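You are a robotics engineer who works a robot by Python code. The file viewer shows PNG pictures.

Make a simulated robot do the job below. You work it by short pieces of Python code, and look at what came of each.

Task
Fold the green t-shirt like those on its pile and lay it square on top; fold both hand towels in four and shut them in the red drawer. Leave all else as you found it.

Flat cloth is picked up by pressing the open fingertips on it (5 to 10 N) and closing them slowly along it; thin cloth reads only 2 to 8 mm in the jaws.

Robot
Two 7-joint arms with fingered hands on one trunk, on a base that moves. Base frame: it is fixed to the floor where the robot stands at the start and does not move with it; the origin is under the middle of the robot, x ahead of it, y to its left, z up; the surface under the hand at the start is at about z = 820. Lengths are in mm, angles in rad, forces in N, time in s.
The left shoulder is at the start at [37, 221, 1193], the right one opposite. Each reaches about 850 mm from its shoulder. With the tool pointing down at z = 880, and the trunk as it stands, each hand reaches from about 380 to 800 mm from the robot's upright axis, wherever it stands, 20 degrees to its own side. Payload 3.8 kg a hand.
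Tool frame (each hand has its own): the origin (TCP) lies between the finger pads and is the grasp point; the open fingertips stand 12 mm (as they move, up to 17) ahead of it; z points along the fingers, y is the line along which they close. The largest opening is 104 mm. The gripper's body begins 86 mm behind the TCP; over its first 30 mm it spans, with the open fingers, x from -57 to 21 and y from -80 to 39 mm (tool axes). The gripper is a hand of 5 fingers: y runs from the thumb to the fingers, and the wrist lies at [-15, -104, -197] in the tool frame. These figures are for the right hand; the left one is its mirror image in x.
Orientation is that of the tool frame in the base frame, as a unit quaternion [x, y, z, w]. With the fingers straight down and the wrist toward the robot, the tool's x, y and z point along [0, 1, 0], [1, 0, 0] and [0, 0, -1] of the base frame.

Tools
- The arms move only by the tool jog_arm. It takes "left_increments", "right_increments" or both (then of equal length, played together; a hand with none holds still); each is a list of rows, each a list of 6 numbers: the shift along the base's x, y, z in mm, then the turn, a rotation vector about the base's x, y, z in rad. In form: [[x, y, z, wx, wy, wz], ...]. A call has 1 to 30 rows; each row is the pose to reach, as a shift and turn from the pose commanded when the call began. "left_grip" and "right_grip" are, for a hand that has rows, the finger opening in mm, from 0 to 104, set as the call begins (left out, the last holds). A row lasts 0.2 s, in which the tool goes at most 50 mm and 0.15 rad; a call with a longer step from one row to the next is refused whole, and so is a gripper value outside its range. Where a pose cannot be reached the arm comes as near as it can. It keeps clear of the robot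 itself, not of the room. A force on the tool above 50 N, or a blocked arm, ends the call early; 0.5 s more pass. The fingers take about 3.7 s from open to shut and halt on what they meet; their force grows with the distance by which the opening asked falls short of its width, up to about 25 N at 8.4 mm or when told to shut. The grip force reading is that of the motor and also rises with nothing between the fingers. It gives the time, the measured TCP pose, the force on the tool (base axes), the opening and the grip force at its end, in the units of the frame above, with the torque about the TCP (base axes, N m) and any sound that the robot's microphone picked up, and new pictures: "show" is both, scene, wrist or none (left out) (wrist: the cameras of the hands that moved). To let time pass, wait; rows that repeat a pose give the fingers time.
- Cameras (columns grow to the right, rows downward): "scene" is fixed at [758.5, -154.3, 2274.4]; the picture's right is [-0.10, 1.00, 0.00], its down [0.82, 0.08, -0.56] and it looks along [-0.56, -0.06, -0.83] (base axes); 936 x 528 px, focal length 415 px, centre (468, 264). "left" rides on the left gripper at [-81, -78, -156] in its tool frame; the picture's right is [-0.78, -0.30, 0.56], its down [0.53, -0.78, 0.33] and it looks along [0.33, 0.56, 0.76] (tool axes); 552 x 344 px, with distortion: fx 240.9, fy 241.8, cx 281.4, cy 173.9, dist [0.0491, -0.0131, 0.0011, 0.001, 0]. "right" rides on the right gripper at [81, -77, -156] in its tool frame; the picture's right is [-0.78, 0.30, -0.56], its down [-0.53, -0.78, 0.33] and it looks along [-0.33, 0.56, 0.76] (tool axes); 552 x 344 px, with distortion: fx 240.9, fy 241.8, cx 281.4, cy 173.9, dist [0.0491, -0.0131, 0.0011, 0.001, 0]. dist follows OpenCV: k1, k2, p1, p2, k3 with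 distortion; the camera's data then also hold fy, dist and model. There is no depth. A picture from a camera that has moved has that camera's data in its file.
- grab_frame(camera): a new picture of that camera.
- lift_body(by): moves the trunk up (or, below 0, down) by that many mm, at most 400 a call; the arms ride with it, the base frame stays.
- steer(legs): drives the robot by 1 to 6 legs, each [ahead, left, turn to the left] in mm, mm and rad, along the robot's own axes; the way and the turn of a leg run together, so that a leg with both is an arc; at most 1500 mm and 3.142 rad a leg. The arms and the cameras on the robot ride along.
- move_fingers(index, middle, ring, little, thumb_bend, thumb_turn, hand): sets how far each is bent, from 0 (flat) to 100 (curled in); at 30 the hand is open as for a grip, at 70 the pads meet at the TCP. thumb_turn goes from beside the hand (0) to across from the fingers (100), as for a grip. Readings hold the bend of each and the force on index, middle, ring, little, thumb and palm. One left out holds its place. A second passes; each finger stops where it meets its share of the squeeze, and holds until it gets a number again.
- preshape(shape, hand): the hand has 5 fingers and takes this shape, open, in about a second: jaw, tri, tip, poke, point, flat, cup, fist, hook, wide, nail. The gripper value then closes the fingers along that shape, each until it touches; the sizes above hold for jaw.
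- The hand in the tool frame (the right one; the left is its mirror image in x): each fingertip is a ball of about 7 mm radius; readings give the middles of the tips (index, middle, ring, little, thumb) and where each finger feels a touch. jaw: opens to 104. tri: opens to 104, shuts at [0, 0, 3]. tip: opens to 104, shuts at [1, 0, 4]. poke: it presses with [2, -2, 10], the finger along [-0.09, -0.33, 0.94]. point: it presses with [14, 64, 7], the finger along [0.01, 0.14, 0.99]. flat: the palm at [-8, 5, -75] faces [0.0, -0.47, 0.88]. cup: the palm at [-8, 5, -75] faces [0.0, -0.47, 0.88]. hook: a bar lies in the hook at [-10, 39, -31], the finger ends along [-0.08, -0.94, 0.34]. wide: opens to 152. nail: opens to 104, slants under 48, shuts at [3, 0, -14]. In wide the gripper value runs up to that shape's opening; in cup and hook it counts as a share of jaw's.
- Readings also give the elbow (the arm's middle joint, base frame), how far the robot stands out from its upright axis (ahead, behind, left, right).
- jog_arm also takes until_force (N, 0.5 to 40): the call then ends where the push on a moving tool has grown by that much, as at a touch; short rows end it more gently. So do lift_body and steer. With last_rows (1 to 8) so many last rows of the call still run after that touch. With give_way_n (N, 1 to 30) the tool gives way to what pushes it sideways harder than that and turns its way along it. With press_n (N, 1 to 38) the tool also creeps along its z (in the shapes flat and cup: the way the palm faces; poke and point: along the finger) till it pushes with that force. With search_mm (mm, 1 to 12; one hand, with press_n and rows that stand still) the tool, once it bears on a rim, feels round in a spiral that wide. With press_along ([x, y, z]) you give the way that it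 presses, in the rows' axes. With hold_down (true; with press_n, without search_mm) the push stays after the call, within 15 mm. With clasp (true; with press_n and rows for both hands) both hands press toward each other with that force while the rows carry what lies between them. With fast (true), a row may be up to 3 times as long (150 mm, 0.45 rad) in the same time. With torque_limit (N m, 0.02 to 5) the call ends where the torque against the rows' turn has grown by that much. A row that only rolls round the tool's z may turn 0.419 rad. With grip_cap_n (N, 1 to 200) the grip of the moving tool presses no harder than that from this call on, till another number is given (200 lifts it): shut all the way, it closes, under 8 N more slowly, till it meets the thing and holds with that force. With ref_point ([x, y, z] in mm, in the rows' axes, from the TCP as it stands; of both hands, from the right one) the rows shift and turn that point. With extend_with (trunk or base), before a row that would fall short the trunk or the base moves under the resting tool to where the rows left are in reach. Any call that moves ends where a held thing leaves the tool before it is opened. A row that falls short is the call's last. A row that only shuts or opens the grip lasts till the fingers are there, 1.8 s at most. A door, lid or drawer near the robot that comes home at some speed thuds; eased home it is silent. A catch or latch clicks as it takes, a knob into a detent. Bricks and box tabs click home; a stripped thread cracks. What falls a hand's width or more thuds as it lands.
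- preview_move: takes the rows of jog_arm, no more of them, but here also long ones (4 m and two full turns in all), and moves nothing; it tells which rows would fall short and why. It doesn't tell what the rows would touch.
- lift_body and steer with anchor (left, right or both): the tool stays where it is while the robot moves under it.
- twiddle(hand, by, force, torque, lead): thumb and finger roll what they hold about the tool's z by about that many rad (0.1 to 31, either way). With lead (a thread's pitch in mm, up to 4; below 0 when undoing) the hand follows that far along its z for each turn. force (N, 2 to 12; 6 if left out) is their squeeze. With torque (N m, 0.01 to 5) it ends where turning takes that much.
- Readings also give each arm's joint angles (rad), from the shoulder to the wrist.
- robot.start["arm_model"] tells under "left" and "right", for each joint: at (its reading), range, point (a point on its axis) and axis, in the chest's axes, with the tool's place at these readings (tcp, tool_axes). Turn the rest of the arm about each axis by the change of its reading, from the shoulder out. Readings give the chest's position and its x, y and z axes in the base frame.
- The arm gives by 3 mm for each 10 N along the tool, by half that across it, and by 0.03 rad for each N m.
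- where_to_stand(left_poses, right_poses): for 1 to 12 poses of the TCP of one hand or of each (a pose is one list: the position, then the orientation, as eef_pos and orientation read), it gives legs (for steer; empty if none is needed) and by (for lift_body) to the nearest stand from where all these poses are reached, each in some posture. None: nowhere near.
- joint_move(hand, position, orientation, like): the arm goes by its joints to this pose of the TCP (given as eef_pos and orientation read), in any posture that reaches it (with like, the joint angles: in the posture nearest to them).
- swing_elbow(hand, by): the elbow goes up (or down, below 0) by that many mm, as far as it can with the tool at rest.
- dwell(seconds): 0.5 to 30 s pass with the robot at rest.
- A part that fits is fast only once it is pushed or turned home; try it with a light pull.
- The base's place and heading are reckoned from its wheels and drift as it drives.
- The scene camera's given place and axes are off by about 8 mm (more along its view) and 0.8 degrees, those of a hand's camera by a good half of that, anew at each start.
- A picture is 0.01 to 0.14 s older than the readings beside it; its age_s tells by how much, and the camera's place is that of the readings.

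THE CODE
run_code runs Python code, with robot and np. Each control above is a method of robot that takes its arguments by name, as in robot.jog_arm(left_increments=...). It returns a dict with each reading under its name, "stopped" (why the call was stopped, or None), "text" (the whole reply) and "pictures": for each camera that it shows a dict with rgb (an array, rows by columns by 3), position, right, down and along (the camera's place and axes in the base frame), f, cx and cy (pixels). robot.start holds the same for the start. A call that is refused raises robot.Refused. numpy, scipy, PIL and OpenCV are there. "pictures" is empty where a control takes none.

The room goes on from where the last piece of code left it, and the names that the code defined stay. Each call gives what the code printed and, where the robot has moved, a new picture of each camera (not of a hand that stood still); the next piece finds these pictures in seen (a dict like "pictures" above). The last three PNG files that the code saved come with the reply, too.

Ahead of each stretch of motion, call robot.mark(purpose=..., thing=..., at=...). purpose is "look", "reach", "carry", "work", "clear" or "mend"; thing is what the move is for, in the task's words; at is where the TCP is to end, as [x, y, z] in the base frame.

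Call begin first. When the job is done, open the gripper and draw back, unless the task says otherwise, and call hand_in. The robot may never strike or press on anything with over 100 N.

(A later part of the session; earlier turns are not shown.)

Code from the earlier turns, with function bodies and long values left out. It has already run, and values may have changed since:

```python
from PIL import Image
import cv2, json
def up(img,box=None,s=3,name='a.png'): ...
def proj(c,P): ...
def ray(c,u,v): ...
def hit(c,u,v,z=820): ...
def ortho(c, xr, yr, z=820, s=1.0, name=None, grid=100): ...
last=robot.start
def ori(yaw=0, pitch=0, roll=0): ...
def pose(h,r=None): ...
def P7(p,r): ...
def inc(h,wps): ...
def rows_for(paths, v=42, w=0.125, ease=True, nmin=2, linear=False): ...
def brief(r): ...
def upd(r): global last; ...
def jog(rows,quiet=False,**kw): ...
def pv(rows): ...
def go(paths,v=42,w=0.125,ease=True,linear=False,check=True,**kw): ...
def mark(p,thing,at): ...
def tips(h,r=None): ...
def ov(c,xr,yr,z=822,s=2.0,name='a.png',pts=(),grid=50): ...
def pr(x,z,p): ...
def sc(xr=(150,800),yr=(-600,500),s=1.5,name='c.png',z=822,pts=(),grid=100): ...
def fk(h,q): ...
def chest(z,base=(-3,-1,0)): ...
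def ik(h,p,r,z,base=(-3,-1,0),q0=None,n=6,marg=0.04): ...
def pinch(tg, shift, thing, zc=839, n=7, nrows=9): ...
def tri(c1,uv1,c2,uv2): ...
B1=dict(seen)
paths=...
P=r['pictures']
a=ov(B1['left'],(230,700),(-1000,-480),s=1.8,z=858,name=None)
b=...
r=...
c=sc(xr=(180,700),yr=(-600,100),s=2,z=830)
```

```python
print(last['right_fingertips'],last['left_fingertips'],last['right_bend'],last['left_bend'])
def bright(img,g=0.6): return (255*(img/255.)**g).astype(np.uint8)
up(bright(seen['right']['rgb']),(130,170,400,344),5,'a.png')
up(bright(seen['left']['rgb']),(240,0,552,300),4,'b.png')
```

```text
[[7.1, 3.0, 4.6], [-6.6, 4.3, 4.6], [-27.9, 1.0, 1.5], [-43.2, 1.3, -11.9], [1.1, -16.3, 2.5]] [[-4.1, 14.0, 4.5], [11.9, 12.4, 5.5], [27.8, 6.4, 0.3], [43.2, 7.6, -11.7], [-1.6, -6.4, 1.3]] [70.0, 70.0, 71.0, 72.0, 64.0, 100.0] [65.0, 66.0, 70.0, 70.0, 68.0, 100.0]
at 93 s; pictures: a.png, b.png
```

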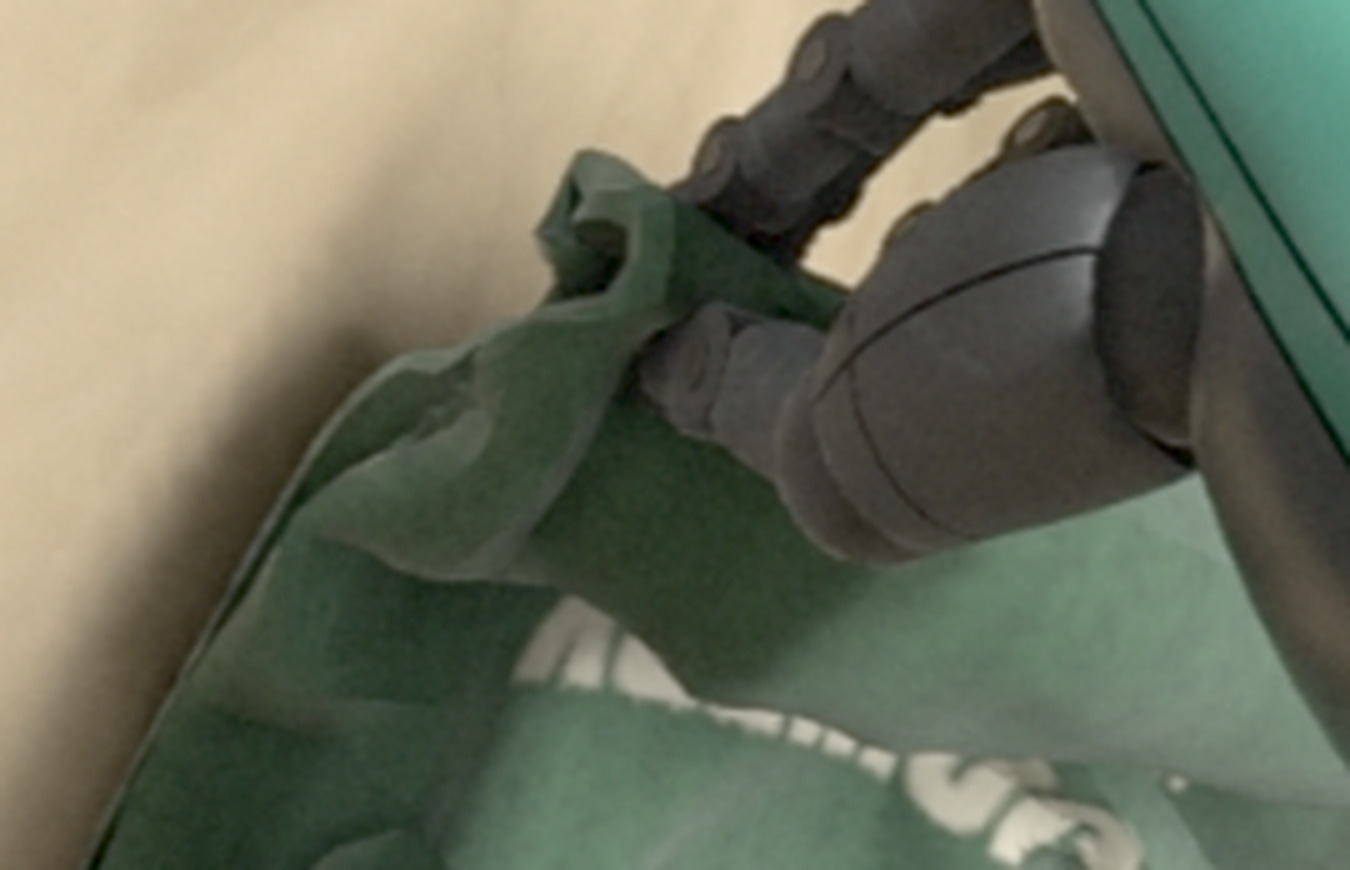

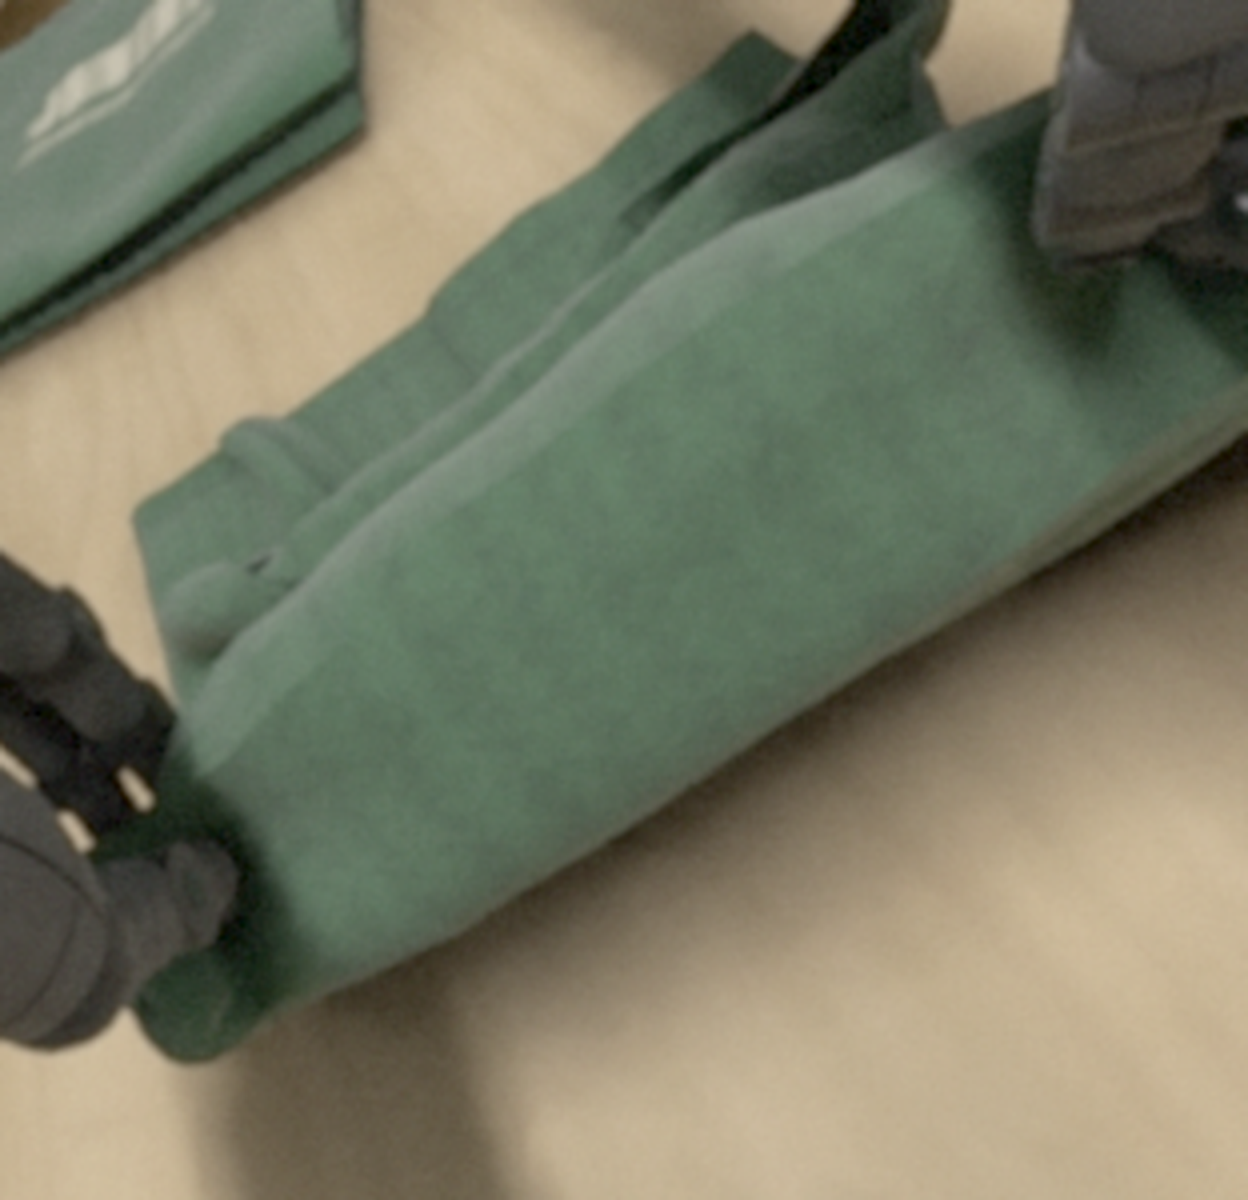

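```python
mark('carry','green t-shirt',(495,-820,1210))
r=go({'left':[((497,-340,1100),ori(-88,28)),((495,-480,1212),ori(-88,46))],'right':[((298,-335,1100),ori(88,5)),((298,-450,1212),ori(82,10))]},v=28)
r=upd(robot.steer(legs=[[0,-345,-0.04]])); brief(r)
c=sc(xr=(100,700),yr=(-1150,-400),s=2,z=858)
```

```text
t=97.4 stopped=None base=[-16.6, -292.4, -0.003] chest=[-16.9, -292.9, 1198.9]
 left: p=[495.3, -480.7, 1211.7] q=[0.921, 0.014, 0.007, 0.389] F=[-0.6, -2.5, -3.8] w=4.8 gf=25.4 ff=[0.0, 0.0, 0.0, 0.0, 0.0, 0.0] j=[1.264, 0.072, -0.707, 1.337, 1.719, -0.983, -0.679] el=[301.0, -71.0, 1102.1]
 right: p=[298.5, -450.3, 1212.0] q=[0.068, 0.994, 0.086, 0.008] F=[0.6, 0.2, -0.6] w=0.0 gf=25.1 ff=[0.0, 0.0, 0.0, 0.1, 0.0, 0.1] j=[1.234, 1.192, -0.417, 2.178, 2.215, -1.497, -0.319] el=[141.0, -781.1, 1170.0]
 >> left joints allow a turn about the tool's z of: [0.873, -3.142]
 >> right joints allow a turn about the tool's z of: [3.491, -2.443]
t=100.5 stopped=None base=[-21.4, -644.0, -0.048] chest=[-25.2, -644.3, 1198.8]
 left: p=[477.0, -856.1, 1210.9] q=[0.922, -0.007, -0.006, 0.388] F=[-0.6, -2.8, -4.0] w=4.8 gf=25.5 ff=[0.0, 0.0, 0.0, 0.0, 0.0, 0.0] j=[1.264, 0.072, -0.707, 1.337, 1.721, -0.984, -0.672] el=[303.1, -436.9, 1102.0]
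 right: p=[281.7, -816.4, 1211.7] q=[0.091, 0.992, 0.086, 0.01] F=[0.4, 0.0, -0.7] w=0.0 gf=25.0 ff=[0.0, 0.0, 0.0, 0.0, 0.0, 0.0] j=[1.234, 1.192, -0.417, 2.178, 2.213, -1.497, -0.318] el=[109.0, -1138.9, 1170.0]
at 101 s; pictures: scene, right, left, c.png
```

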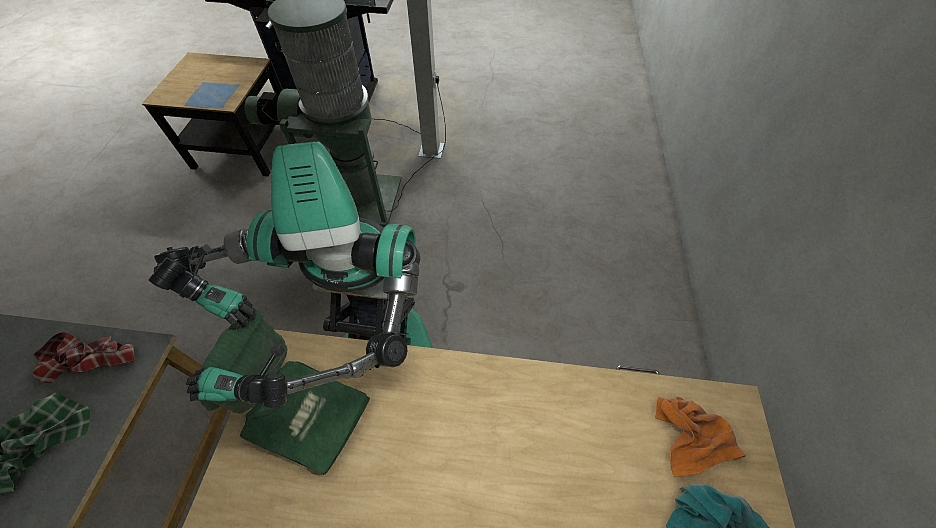

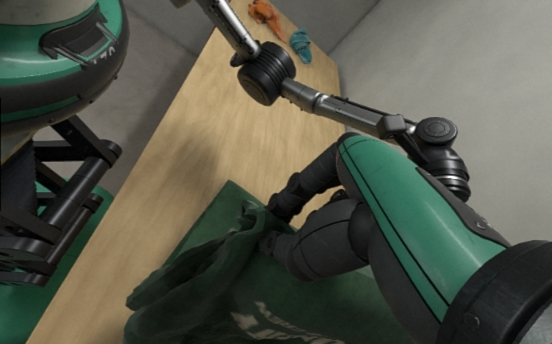

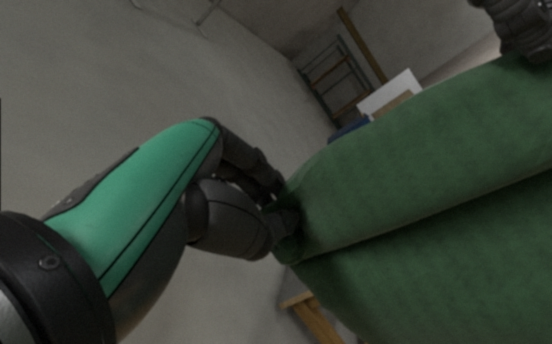

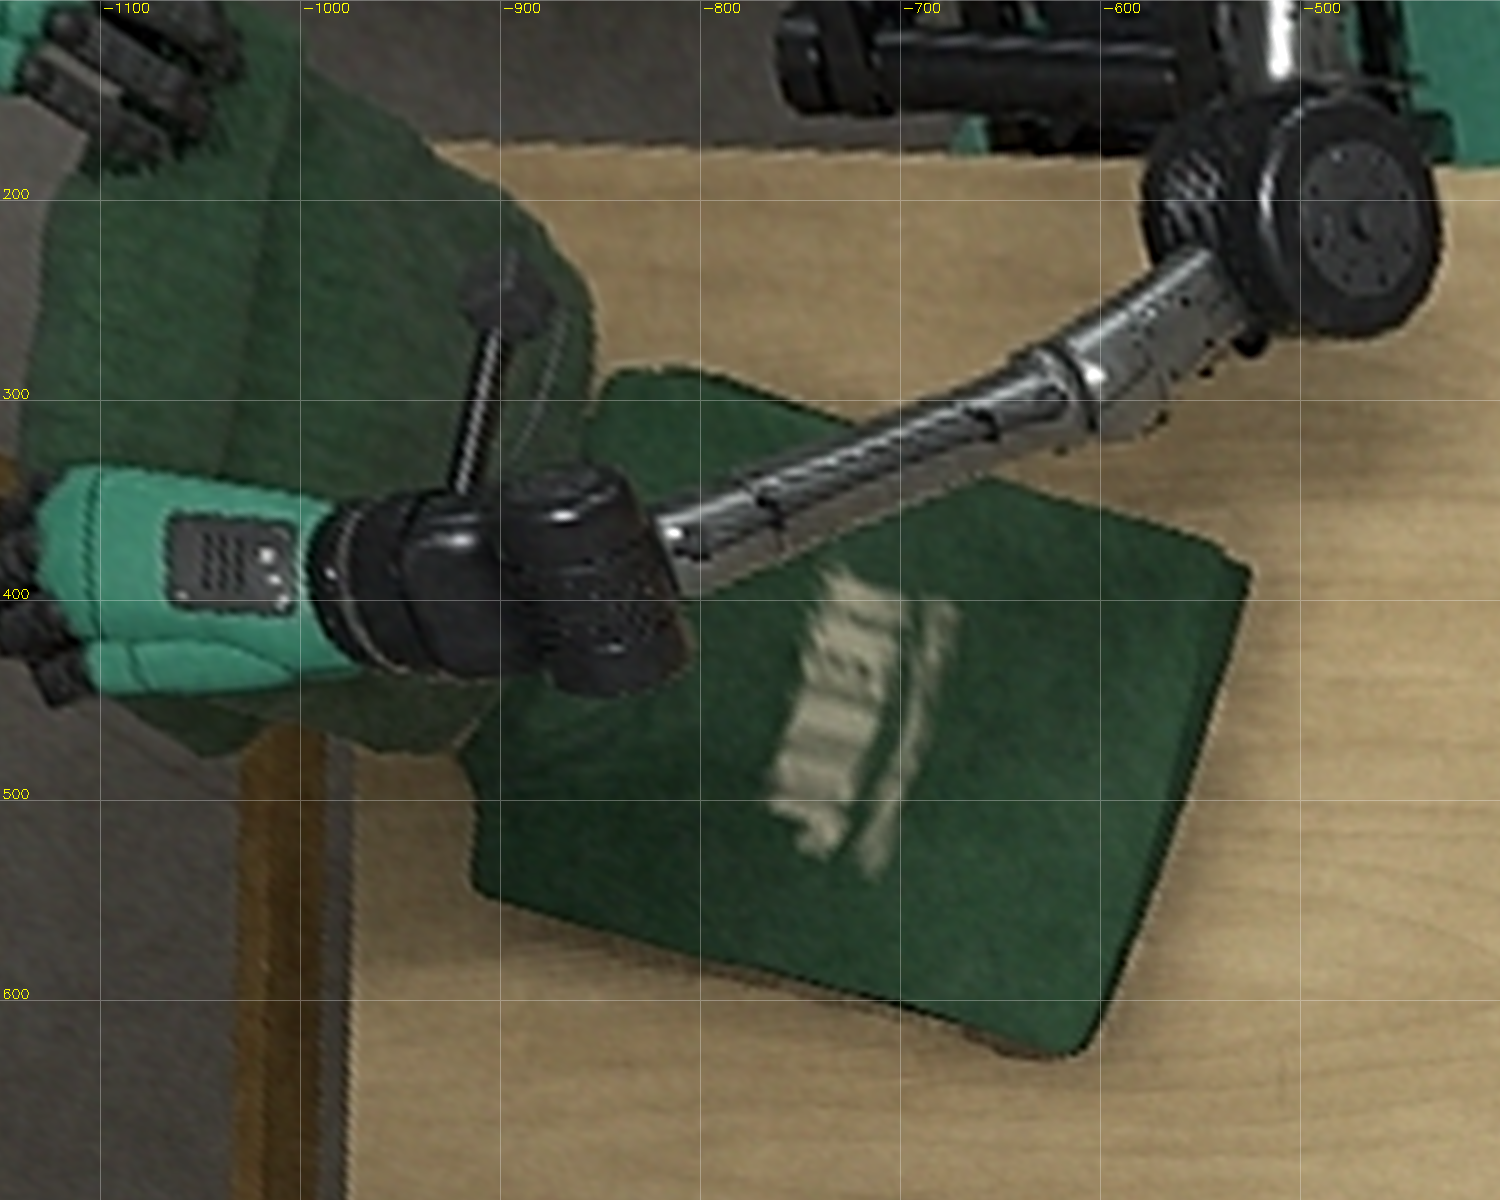

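```python
B2=dict(seen)
for z in (822,840,858): print(z,hit(seen['right'],229,181,z).round(), hit(seen['scene'],369,398,z).round())
im=bright(seen['scene']['rgb']); S8=7
crop=np.array(Image.fromarray(im).crop((170,280,330,440)).resize((160*S8,160*S8),Image.LANCZOS))
for h in('left','right'):
    for p in tips(h):
        u,v=proj(seen['scene'],p); cv2.circle(crop,(int((u-170)*S8),int((v-280)*S8)),5,(255,0,0),1)
Image.fromarray(crop).save('a.png')
up(bright(seen['right']['rgb']),(90,160,400,344),5,'b.png')
```

```text
822 [ 379. -523.  822.] [ 375. -538.  822.]
840 [ 373. -536.  840.] [ 380. -533.  840.]
858 [ 366. -549.  858.] [ 385. -528.  858.]
at 101 s; pictures: a.png, b.png
```

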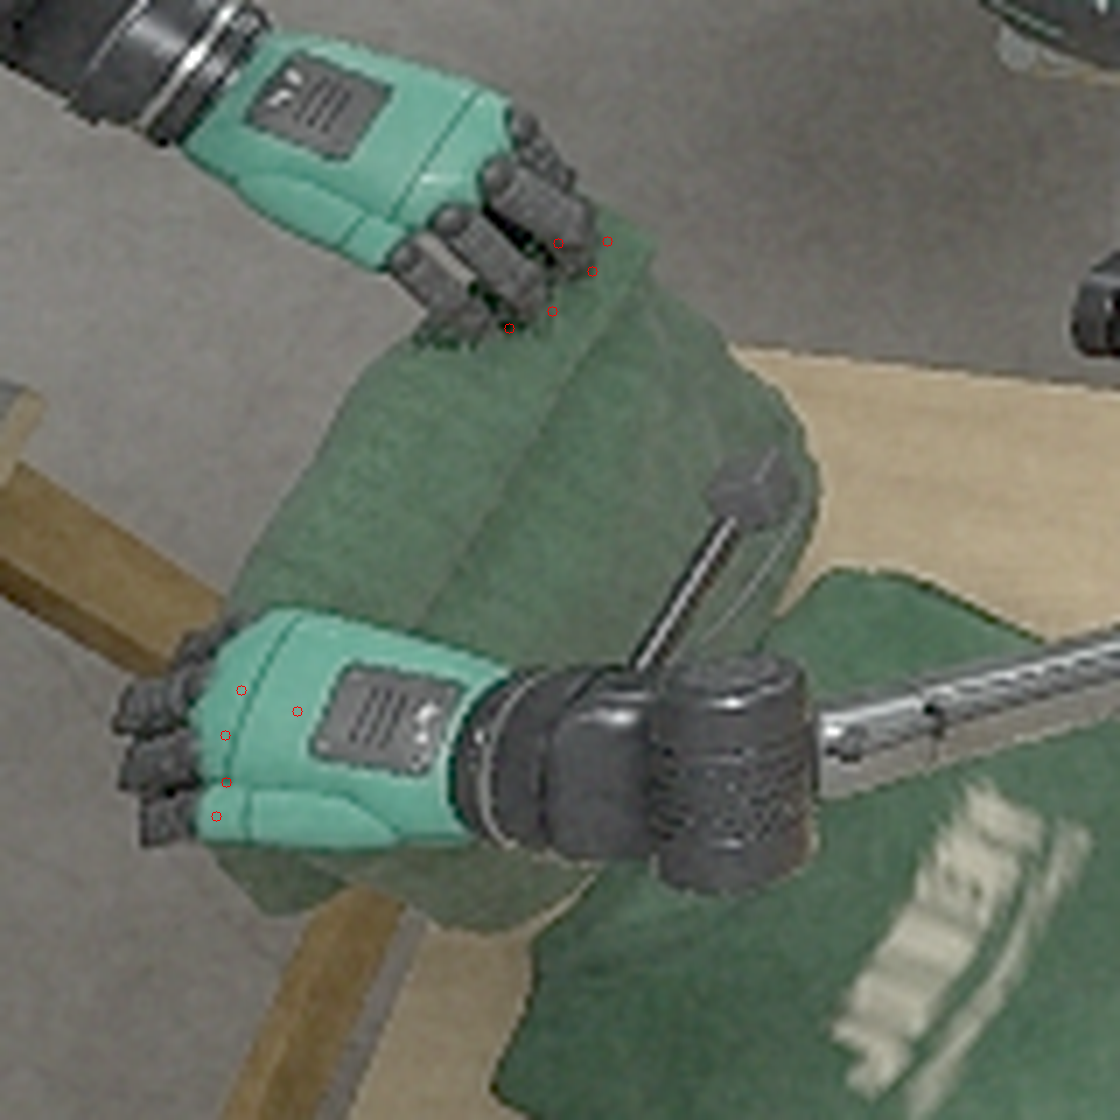

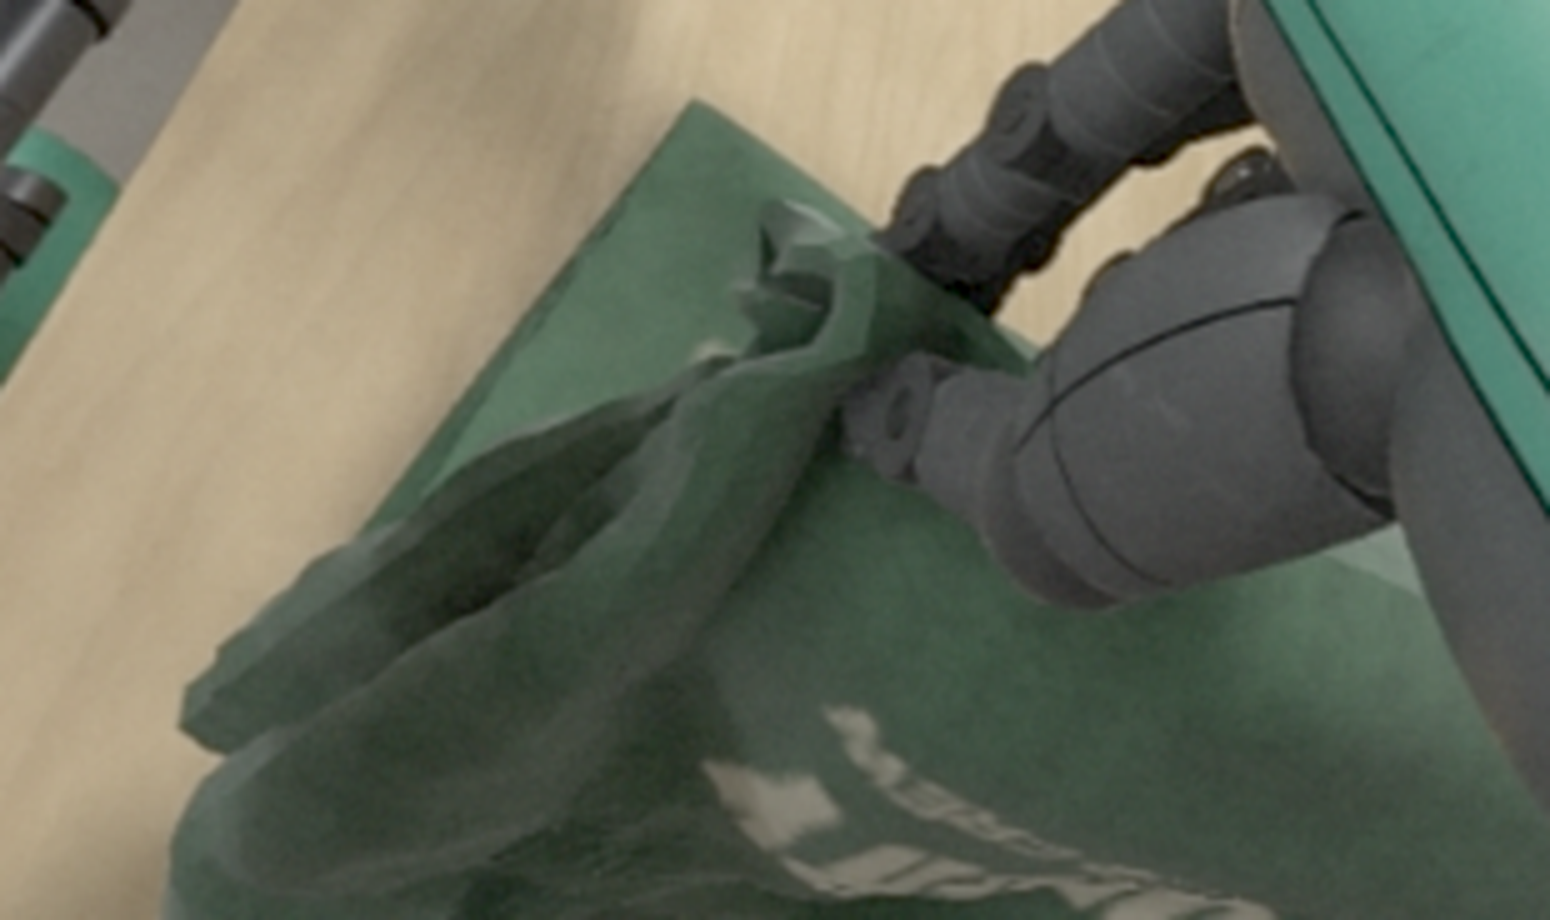

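```python
F=np.array([494.,-573]); u=np.array([0.269,0.963]); v=np.array([0.963,-0.269])
def lay(s,z,lo,ro,half=100.5,off=-3):
    m=F-s*u+off*v
    return ((*(m+half*v),z),lo),((*(m-half*v),z),ro)
W=[lay(372,1200,ori(-90,50),ori(76,10))]
mark('carry','green t-shirt',lay(105,932,0,0)[0][0])
go({'left':[a for a,b in W],'right':[b for a,b in W]},v=20,quiet=True)
W=[lay(352,1140,ori(-91,44),ori(75,10)),lay(225,1025,ori(-97,24),ori(74,10)),lay(105,932,ori(-101,0),ori(74,12))]
r=go({'left':[a for a,b in W],'right':[b for a,b in W]},v=22,w=0.08)
c=sc(xr=(200,700),yr=(-1050,-450),s=2.5,z=865)
```

```text
t=106.9 stopped=None base=[-21.4, -644.0, -0.048] chest=[-25.1, -643.8, 1198.9]
 left: p=[560.0, -701.1, 932.1] q=[0.995, -0.098, 0.0, 0.002] F=[-0.7, -0.2, -0.2] w=4.1 gf=24.8 ff=[0.1, 0.0, 0.1, 0.0, 0.0, 0.0] j=[1.471, 0.134, -1.368, 0.738, 1.918, -1.29, -1.227] el=[313.9, -428.0, 1145.0]
 right: p=[365.5, -645.9, 932.0] q=[0.139, 0.985, 0.102, 0.015] F=[0.4, -0.9, -0.4] w=0.0 gf=25.5 ff=[0.0, 0.0, 0.0, 0.1, 0.0, 0.0] j=[0.82, 0.742, -0.958, 2.114, 1.244, -1.004, -0.264] el=[160.9, -1054.0, 1034.0]
 >> left joints allow a turn about the tool's z of: [0.175, -2.967]
 >> right joints allow a turn about the tool's z of: [1.745, -3.142]
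at 107 s; pictures: scene, right, left, c.png
```

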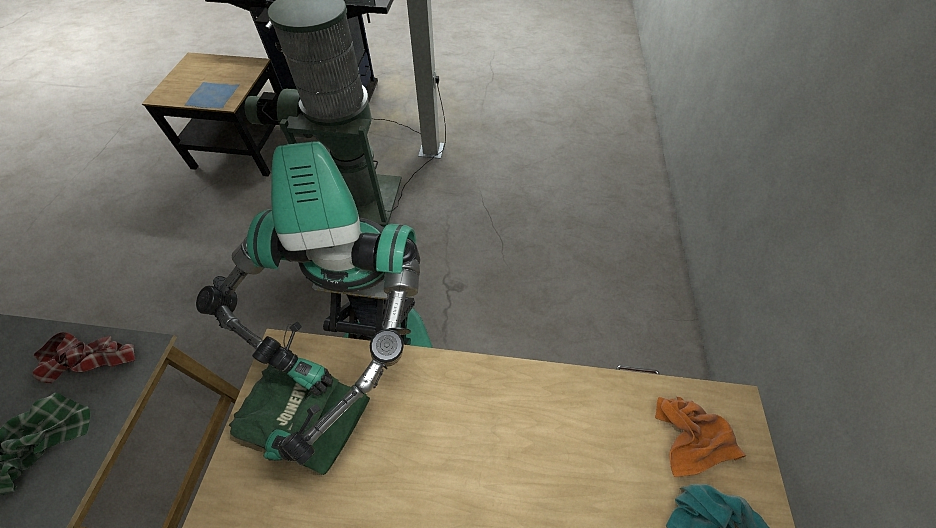

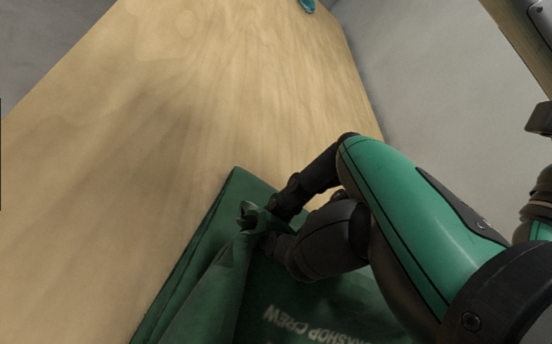

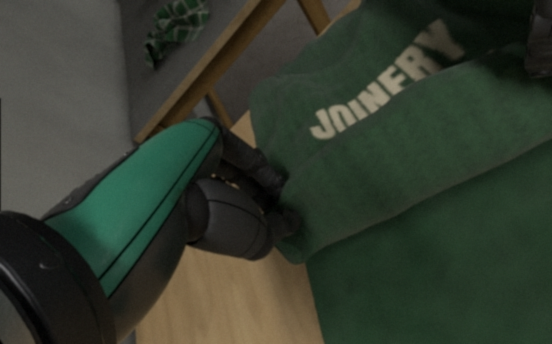

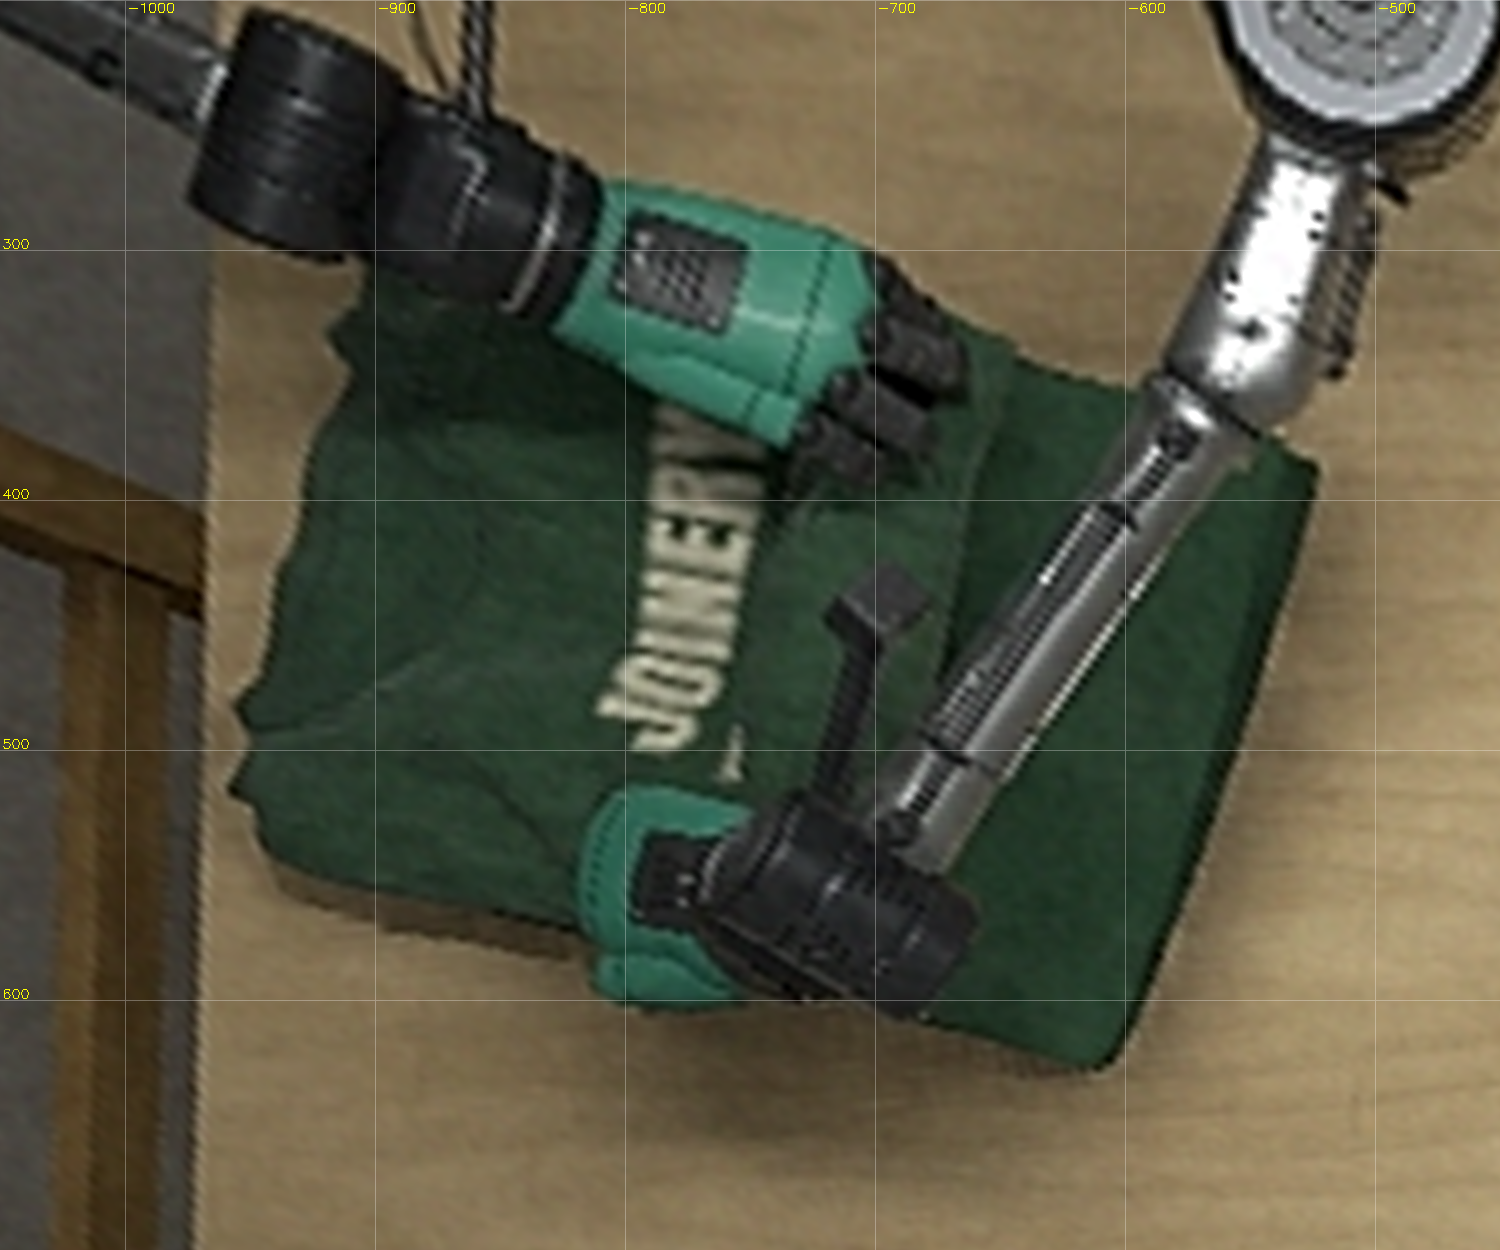

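```python
W=[lay(72,915,ori(-101,-4),ori(74,10)),lay(54,886,ori(-101,-4),ori(74,6))]
mark('carry','green t-shirt',W[-1][0][0])
r=go({'left':[a for a,b in W],'right':[b for a,b in W]},v=12,w=0.06)
c=sc(xr=(200,700),yr=(-1050,-450),s=2.5,z=865)
```

```text
t=109.1 stopped=None base=[-21.4, -644.0, -0.048] chest=[-25.4, -643.6, 1198.3]
 left: p=[573.3, -650.4, 886.4] q=[0.995, -0.095, 0.002, -0.034] F=[-0.3, -0.8, 1.2] w=3.3 gf=25.1 ff=[0.1, 0.1, 0.1, 0.0, 0.1, 0.0] j=[1.421, 0.161, -1.379, 0.663, 1.868, -1.3, -1.326] el=[311.9, -421.0, 1130.0]
 right: p=[380.3, -597.1, 886.5] q=[0.136, 0.989, 0.054, 0.008] F=[-0.1, -0.5, 0.7] w=0.0 gf=25.1 ff=[0.1, 0.0, 0.0, 0.0, 0.0, 0.0] j=[0.888, 0.534, -1.105, 1.923, 1.1, -1.042, -0.208] el=[195.0, -1002.2, 1019.2]
 >> left joints allow a turn about the tool's z of: [0.0, -2.967]
 >> right joints allow a turn about the tool's z of: [1.745, -2.967]
at 109 s; pictures: scene, right, left, c.png
```

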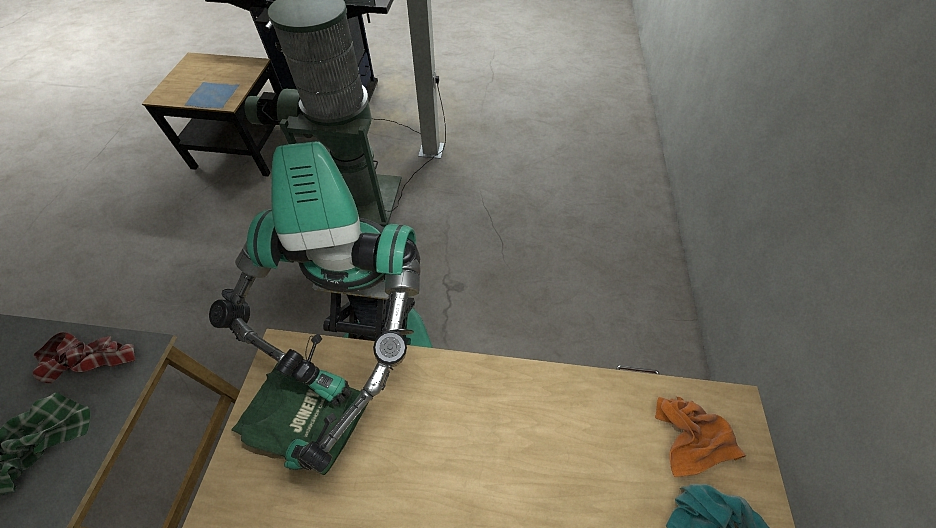

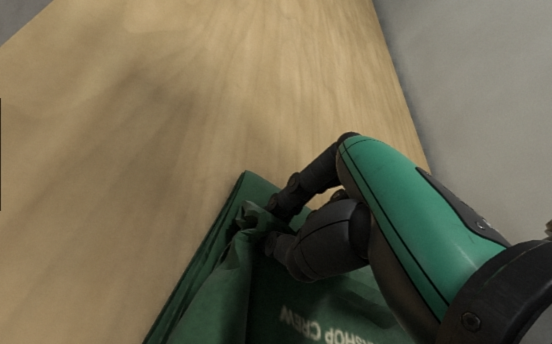

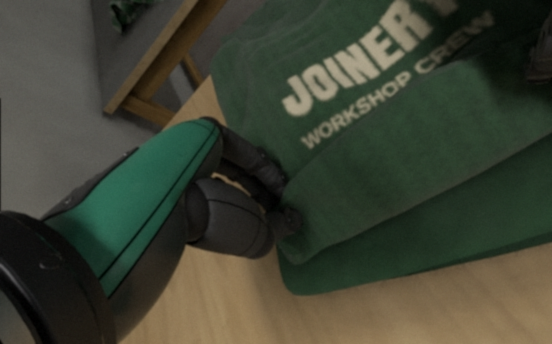

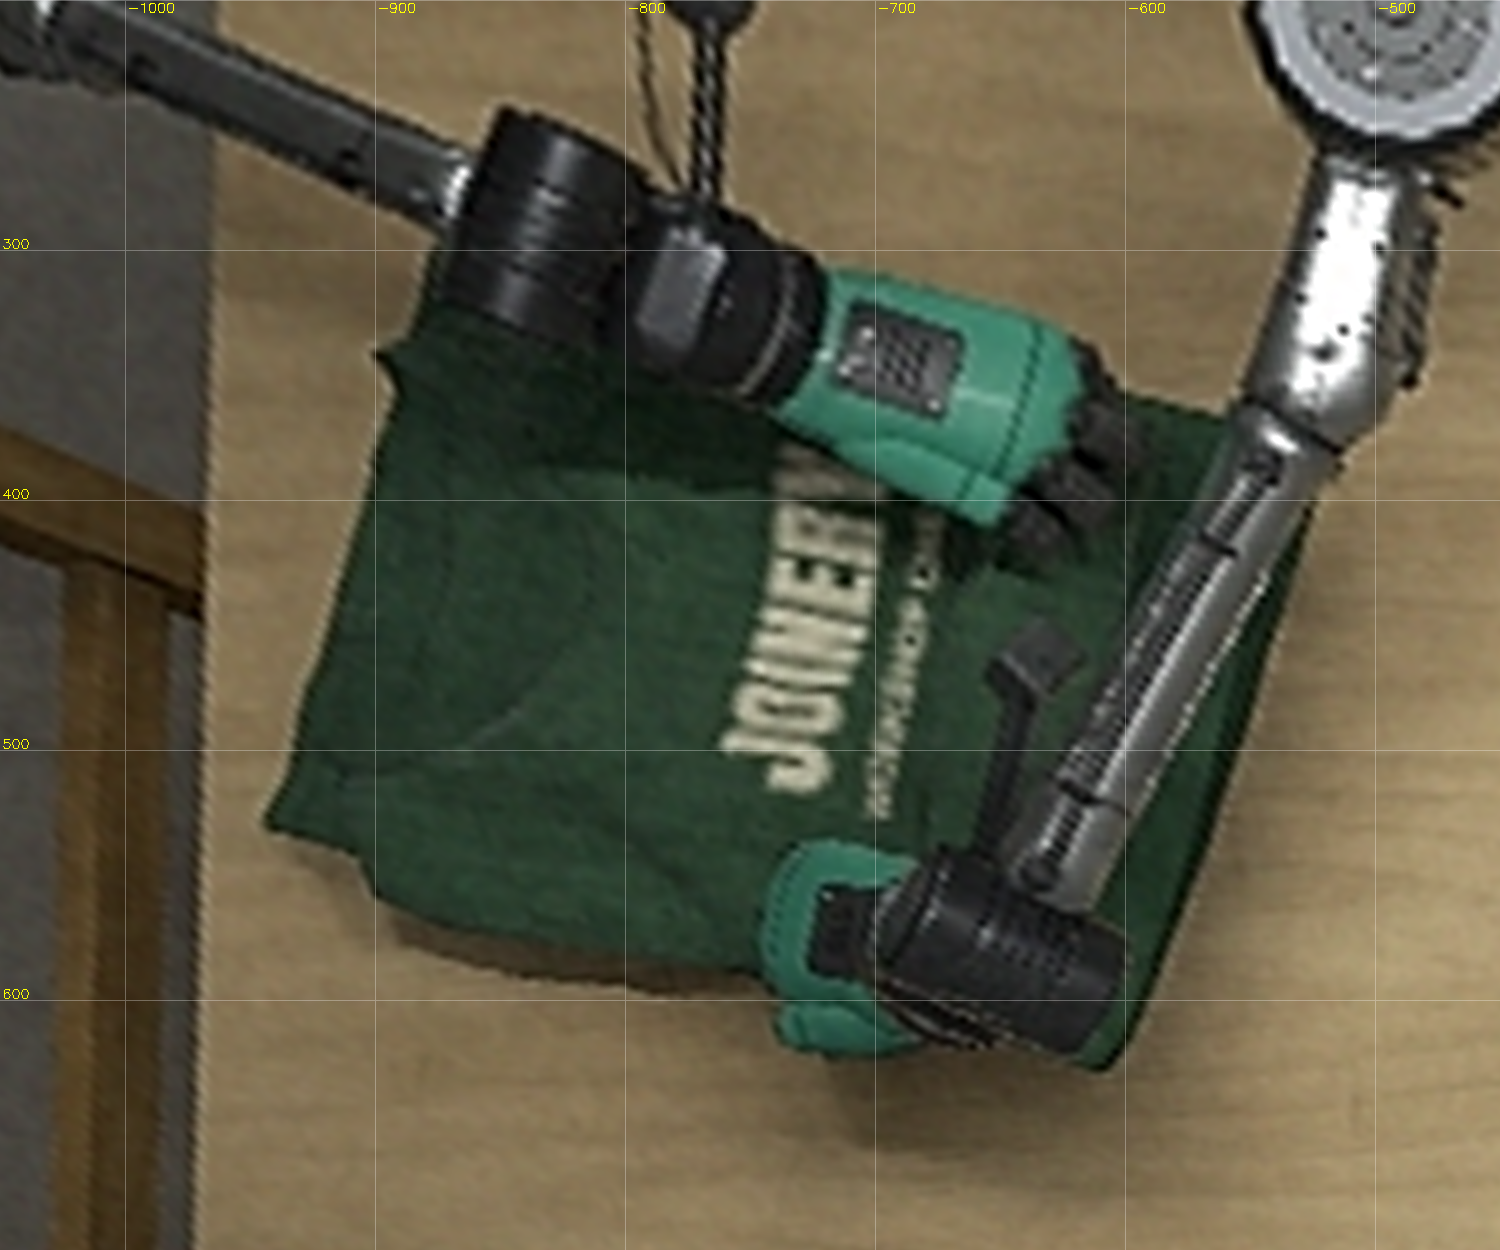

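```python
a=ov(seen['left'],(330,680),(-800,-480),s=2.8,z=866,name=None,pts=tips('left'))
b=ov(seen['right'],(280,630),(-780,-460),s=2.8,z=862,name=None,pts=tips('right'))
Image.fromarray(bright(np.hstack([a,b]),0.7)).save('a.png')
```

```text
at 109 s; pictures: a.png
```

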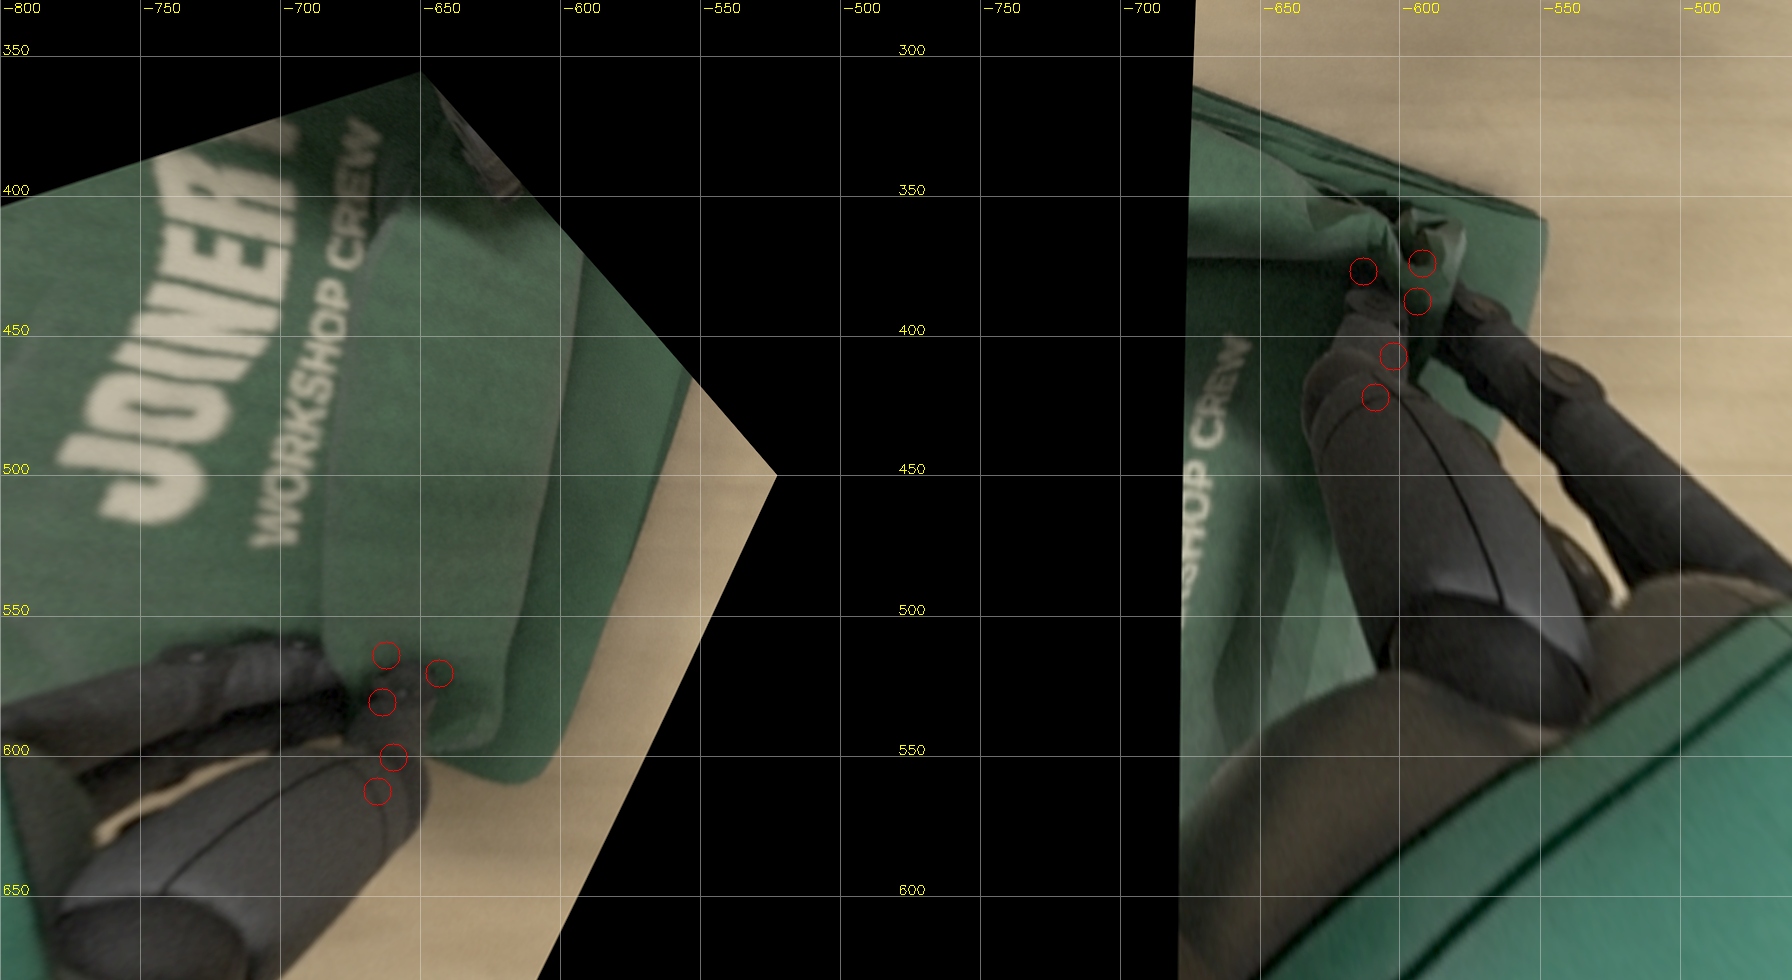

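```python
W=[lay(43,884,ori(-101,-4),ori(74,4))]
mark('carry','green t-shirt',W[-1][0][0])
go({'left':[a for a,b in W],'right':[b for a,b in W]},v=6,w=0.06,quiet=True)
W=[lay(22,882,ori(-99,-2),ori(74,2)),lay(18,892,ori(-97,-2),ori(72,2))]
mark('clear','green t-shirt',W[-1][0][0])
rows=rows_for({'left':[a for a,b in W],'right':[b for a,b in W]},v=3.2,ease=False); pv(rows)
jog(rows,left_grip=54,right_grip=54)
r=go({'left':[((570,-600,945),ori(-88,0)),((470,-400,1000),ori(-30,5))],'right':[((385,-570,945),ori(66,2)),((400,-600,1030),ori(30,5))]})
c=sc(xr=(200,700),yr=(-1050,-450),s=2.5,z=875)
```

```text
11 rows: every row is in reach
t=113.2 stopped=None base=[-21.4, -643.9, -0.048] chest=[-25.3, -643.3, 1198.3]
 left: p=[583.2, -616.8, 891.4] q=[0.998, -0.064, 0.001, -0.016] F=[0.0, 0.0, 0.2] w=54.4 gf=0.1 ff=[0.0, 0.0, 0.1, 0.0, 0.1, 0.0] j=[1.424, 0.258, -1.388, 0.712, 1.923, -1.281, -1.321] el=[310.0, -392.2, 1131.0]
 right: p=[389.6, -562.7, 891.1] q=[0.156, 0.988, 0.017, 0.003] F=[0.2, -0.2, 0.1] w=53.6 gf=0.0 ff=[0.1, 0.1, 0.0, 0.0, 0.1, 0.0] j=[0.96, 0.38, -1.147, 1.82, 1.018, -1.136, -0.093] el=[221.1, -961.0, 1023.1]
 >> left joints allow a turn about the tool's z of: [0.175, -3.142]
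 >> right joints allow a turn about the tool's z of: [1.745, -2.094]
t=116.1 stopped=None base=[-21.4, -644.0, -0.048] chest=[-25.6, -643.2, 1198.7]
 left: p=[469.4, -399.9, 999.6] q=[0.864, 0.501, 0.022, 0.039] F=[-0.1, -0.2, -0.2] w=54.4 gf=0.1 ff=[0.0, 0.0, 0.0, 0.1, 0.0, 0.0] j=[1.461, 1.464, -1.384, 2.107, 1.395, -0.846, 0.227] el=[99.0, -140.9, 1189.0]
 right: p=[399.7, -599.6, 1030.1] q=[0.5, 0.865, 0.039, 0.022] F=[-0.1, 0.0, 0.0] w=54.4 gf=0.0 ff=[0.1, 0.0, 0.0, 0.1, 0.0, 0.0] j=[1.103, 0.356, -1.012, 2.121, 0.668, -1.614, 0.78] el=[247.1, -957.1, 1058.9]
 >> left joints allow a turn about the tool's z of: [3.142, -2.618]
 >> right joints allow a turn about the tool's z of: [2.094, -3.665]
at 116 s; pictures: scene, right, left, c.png
```

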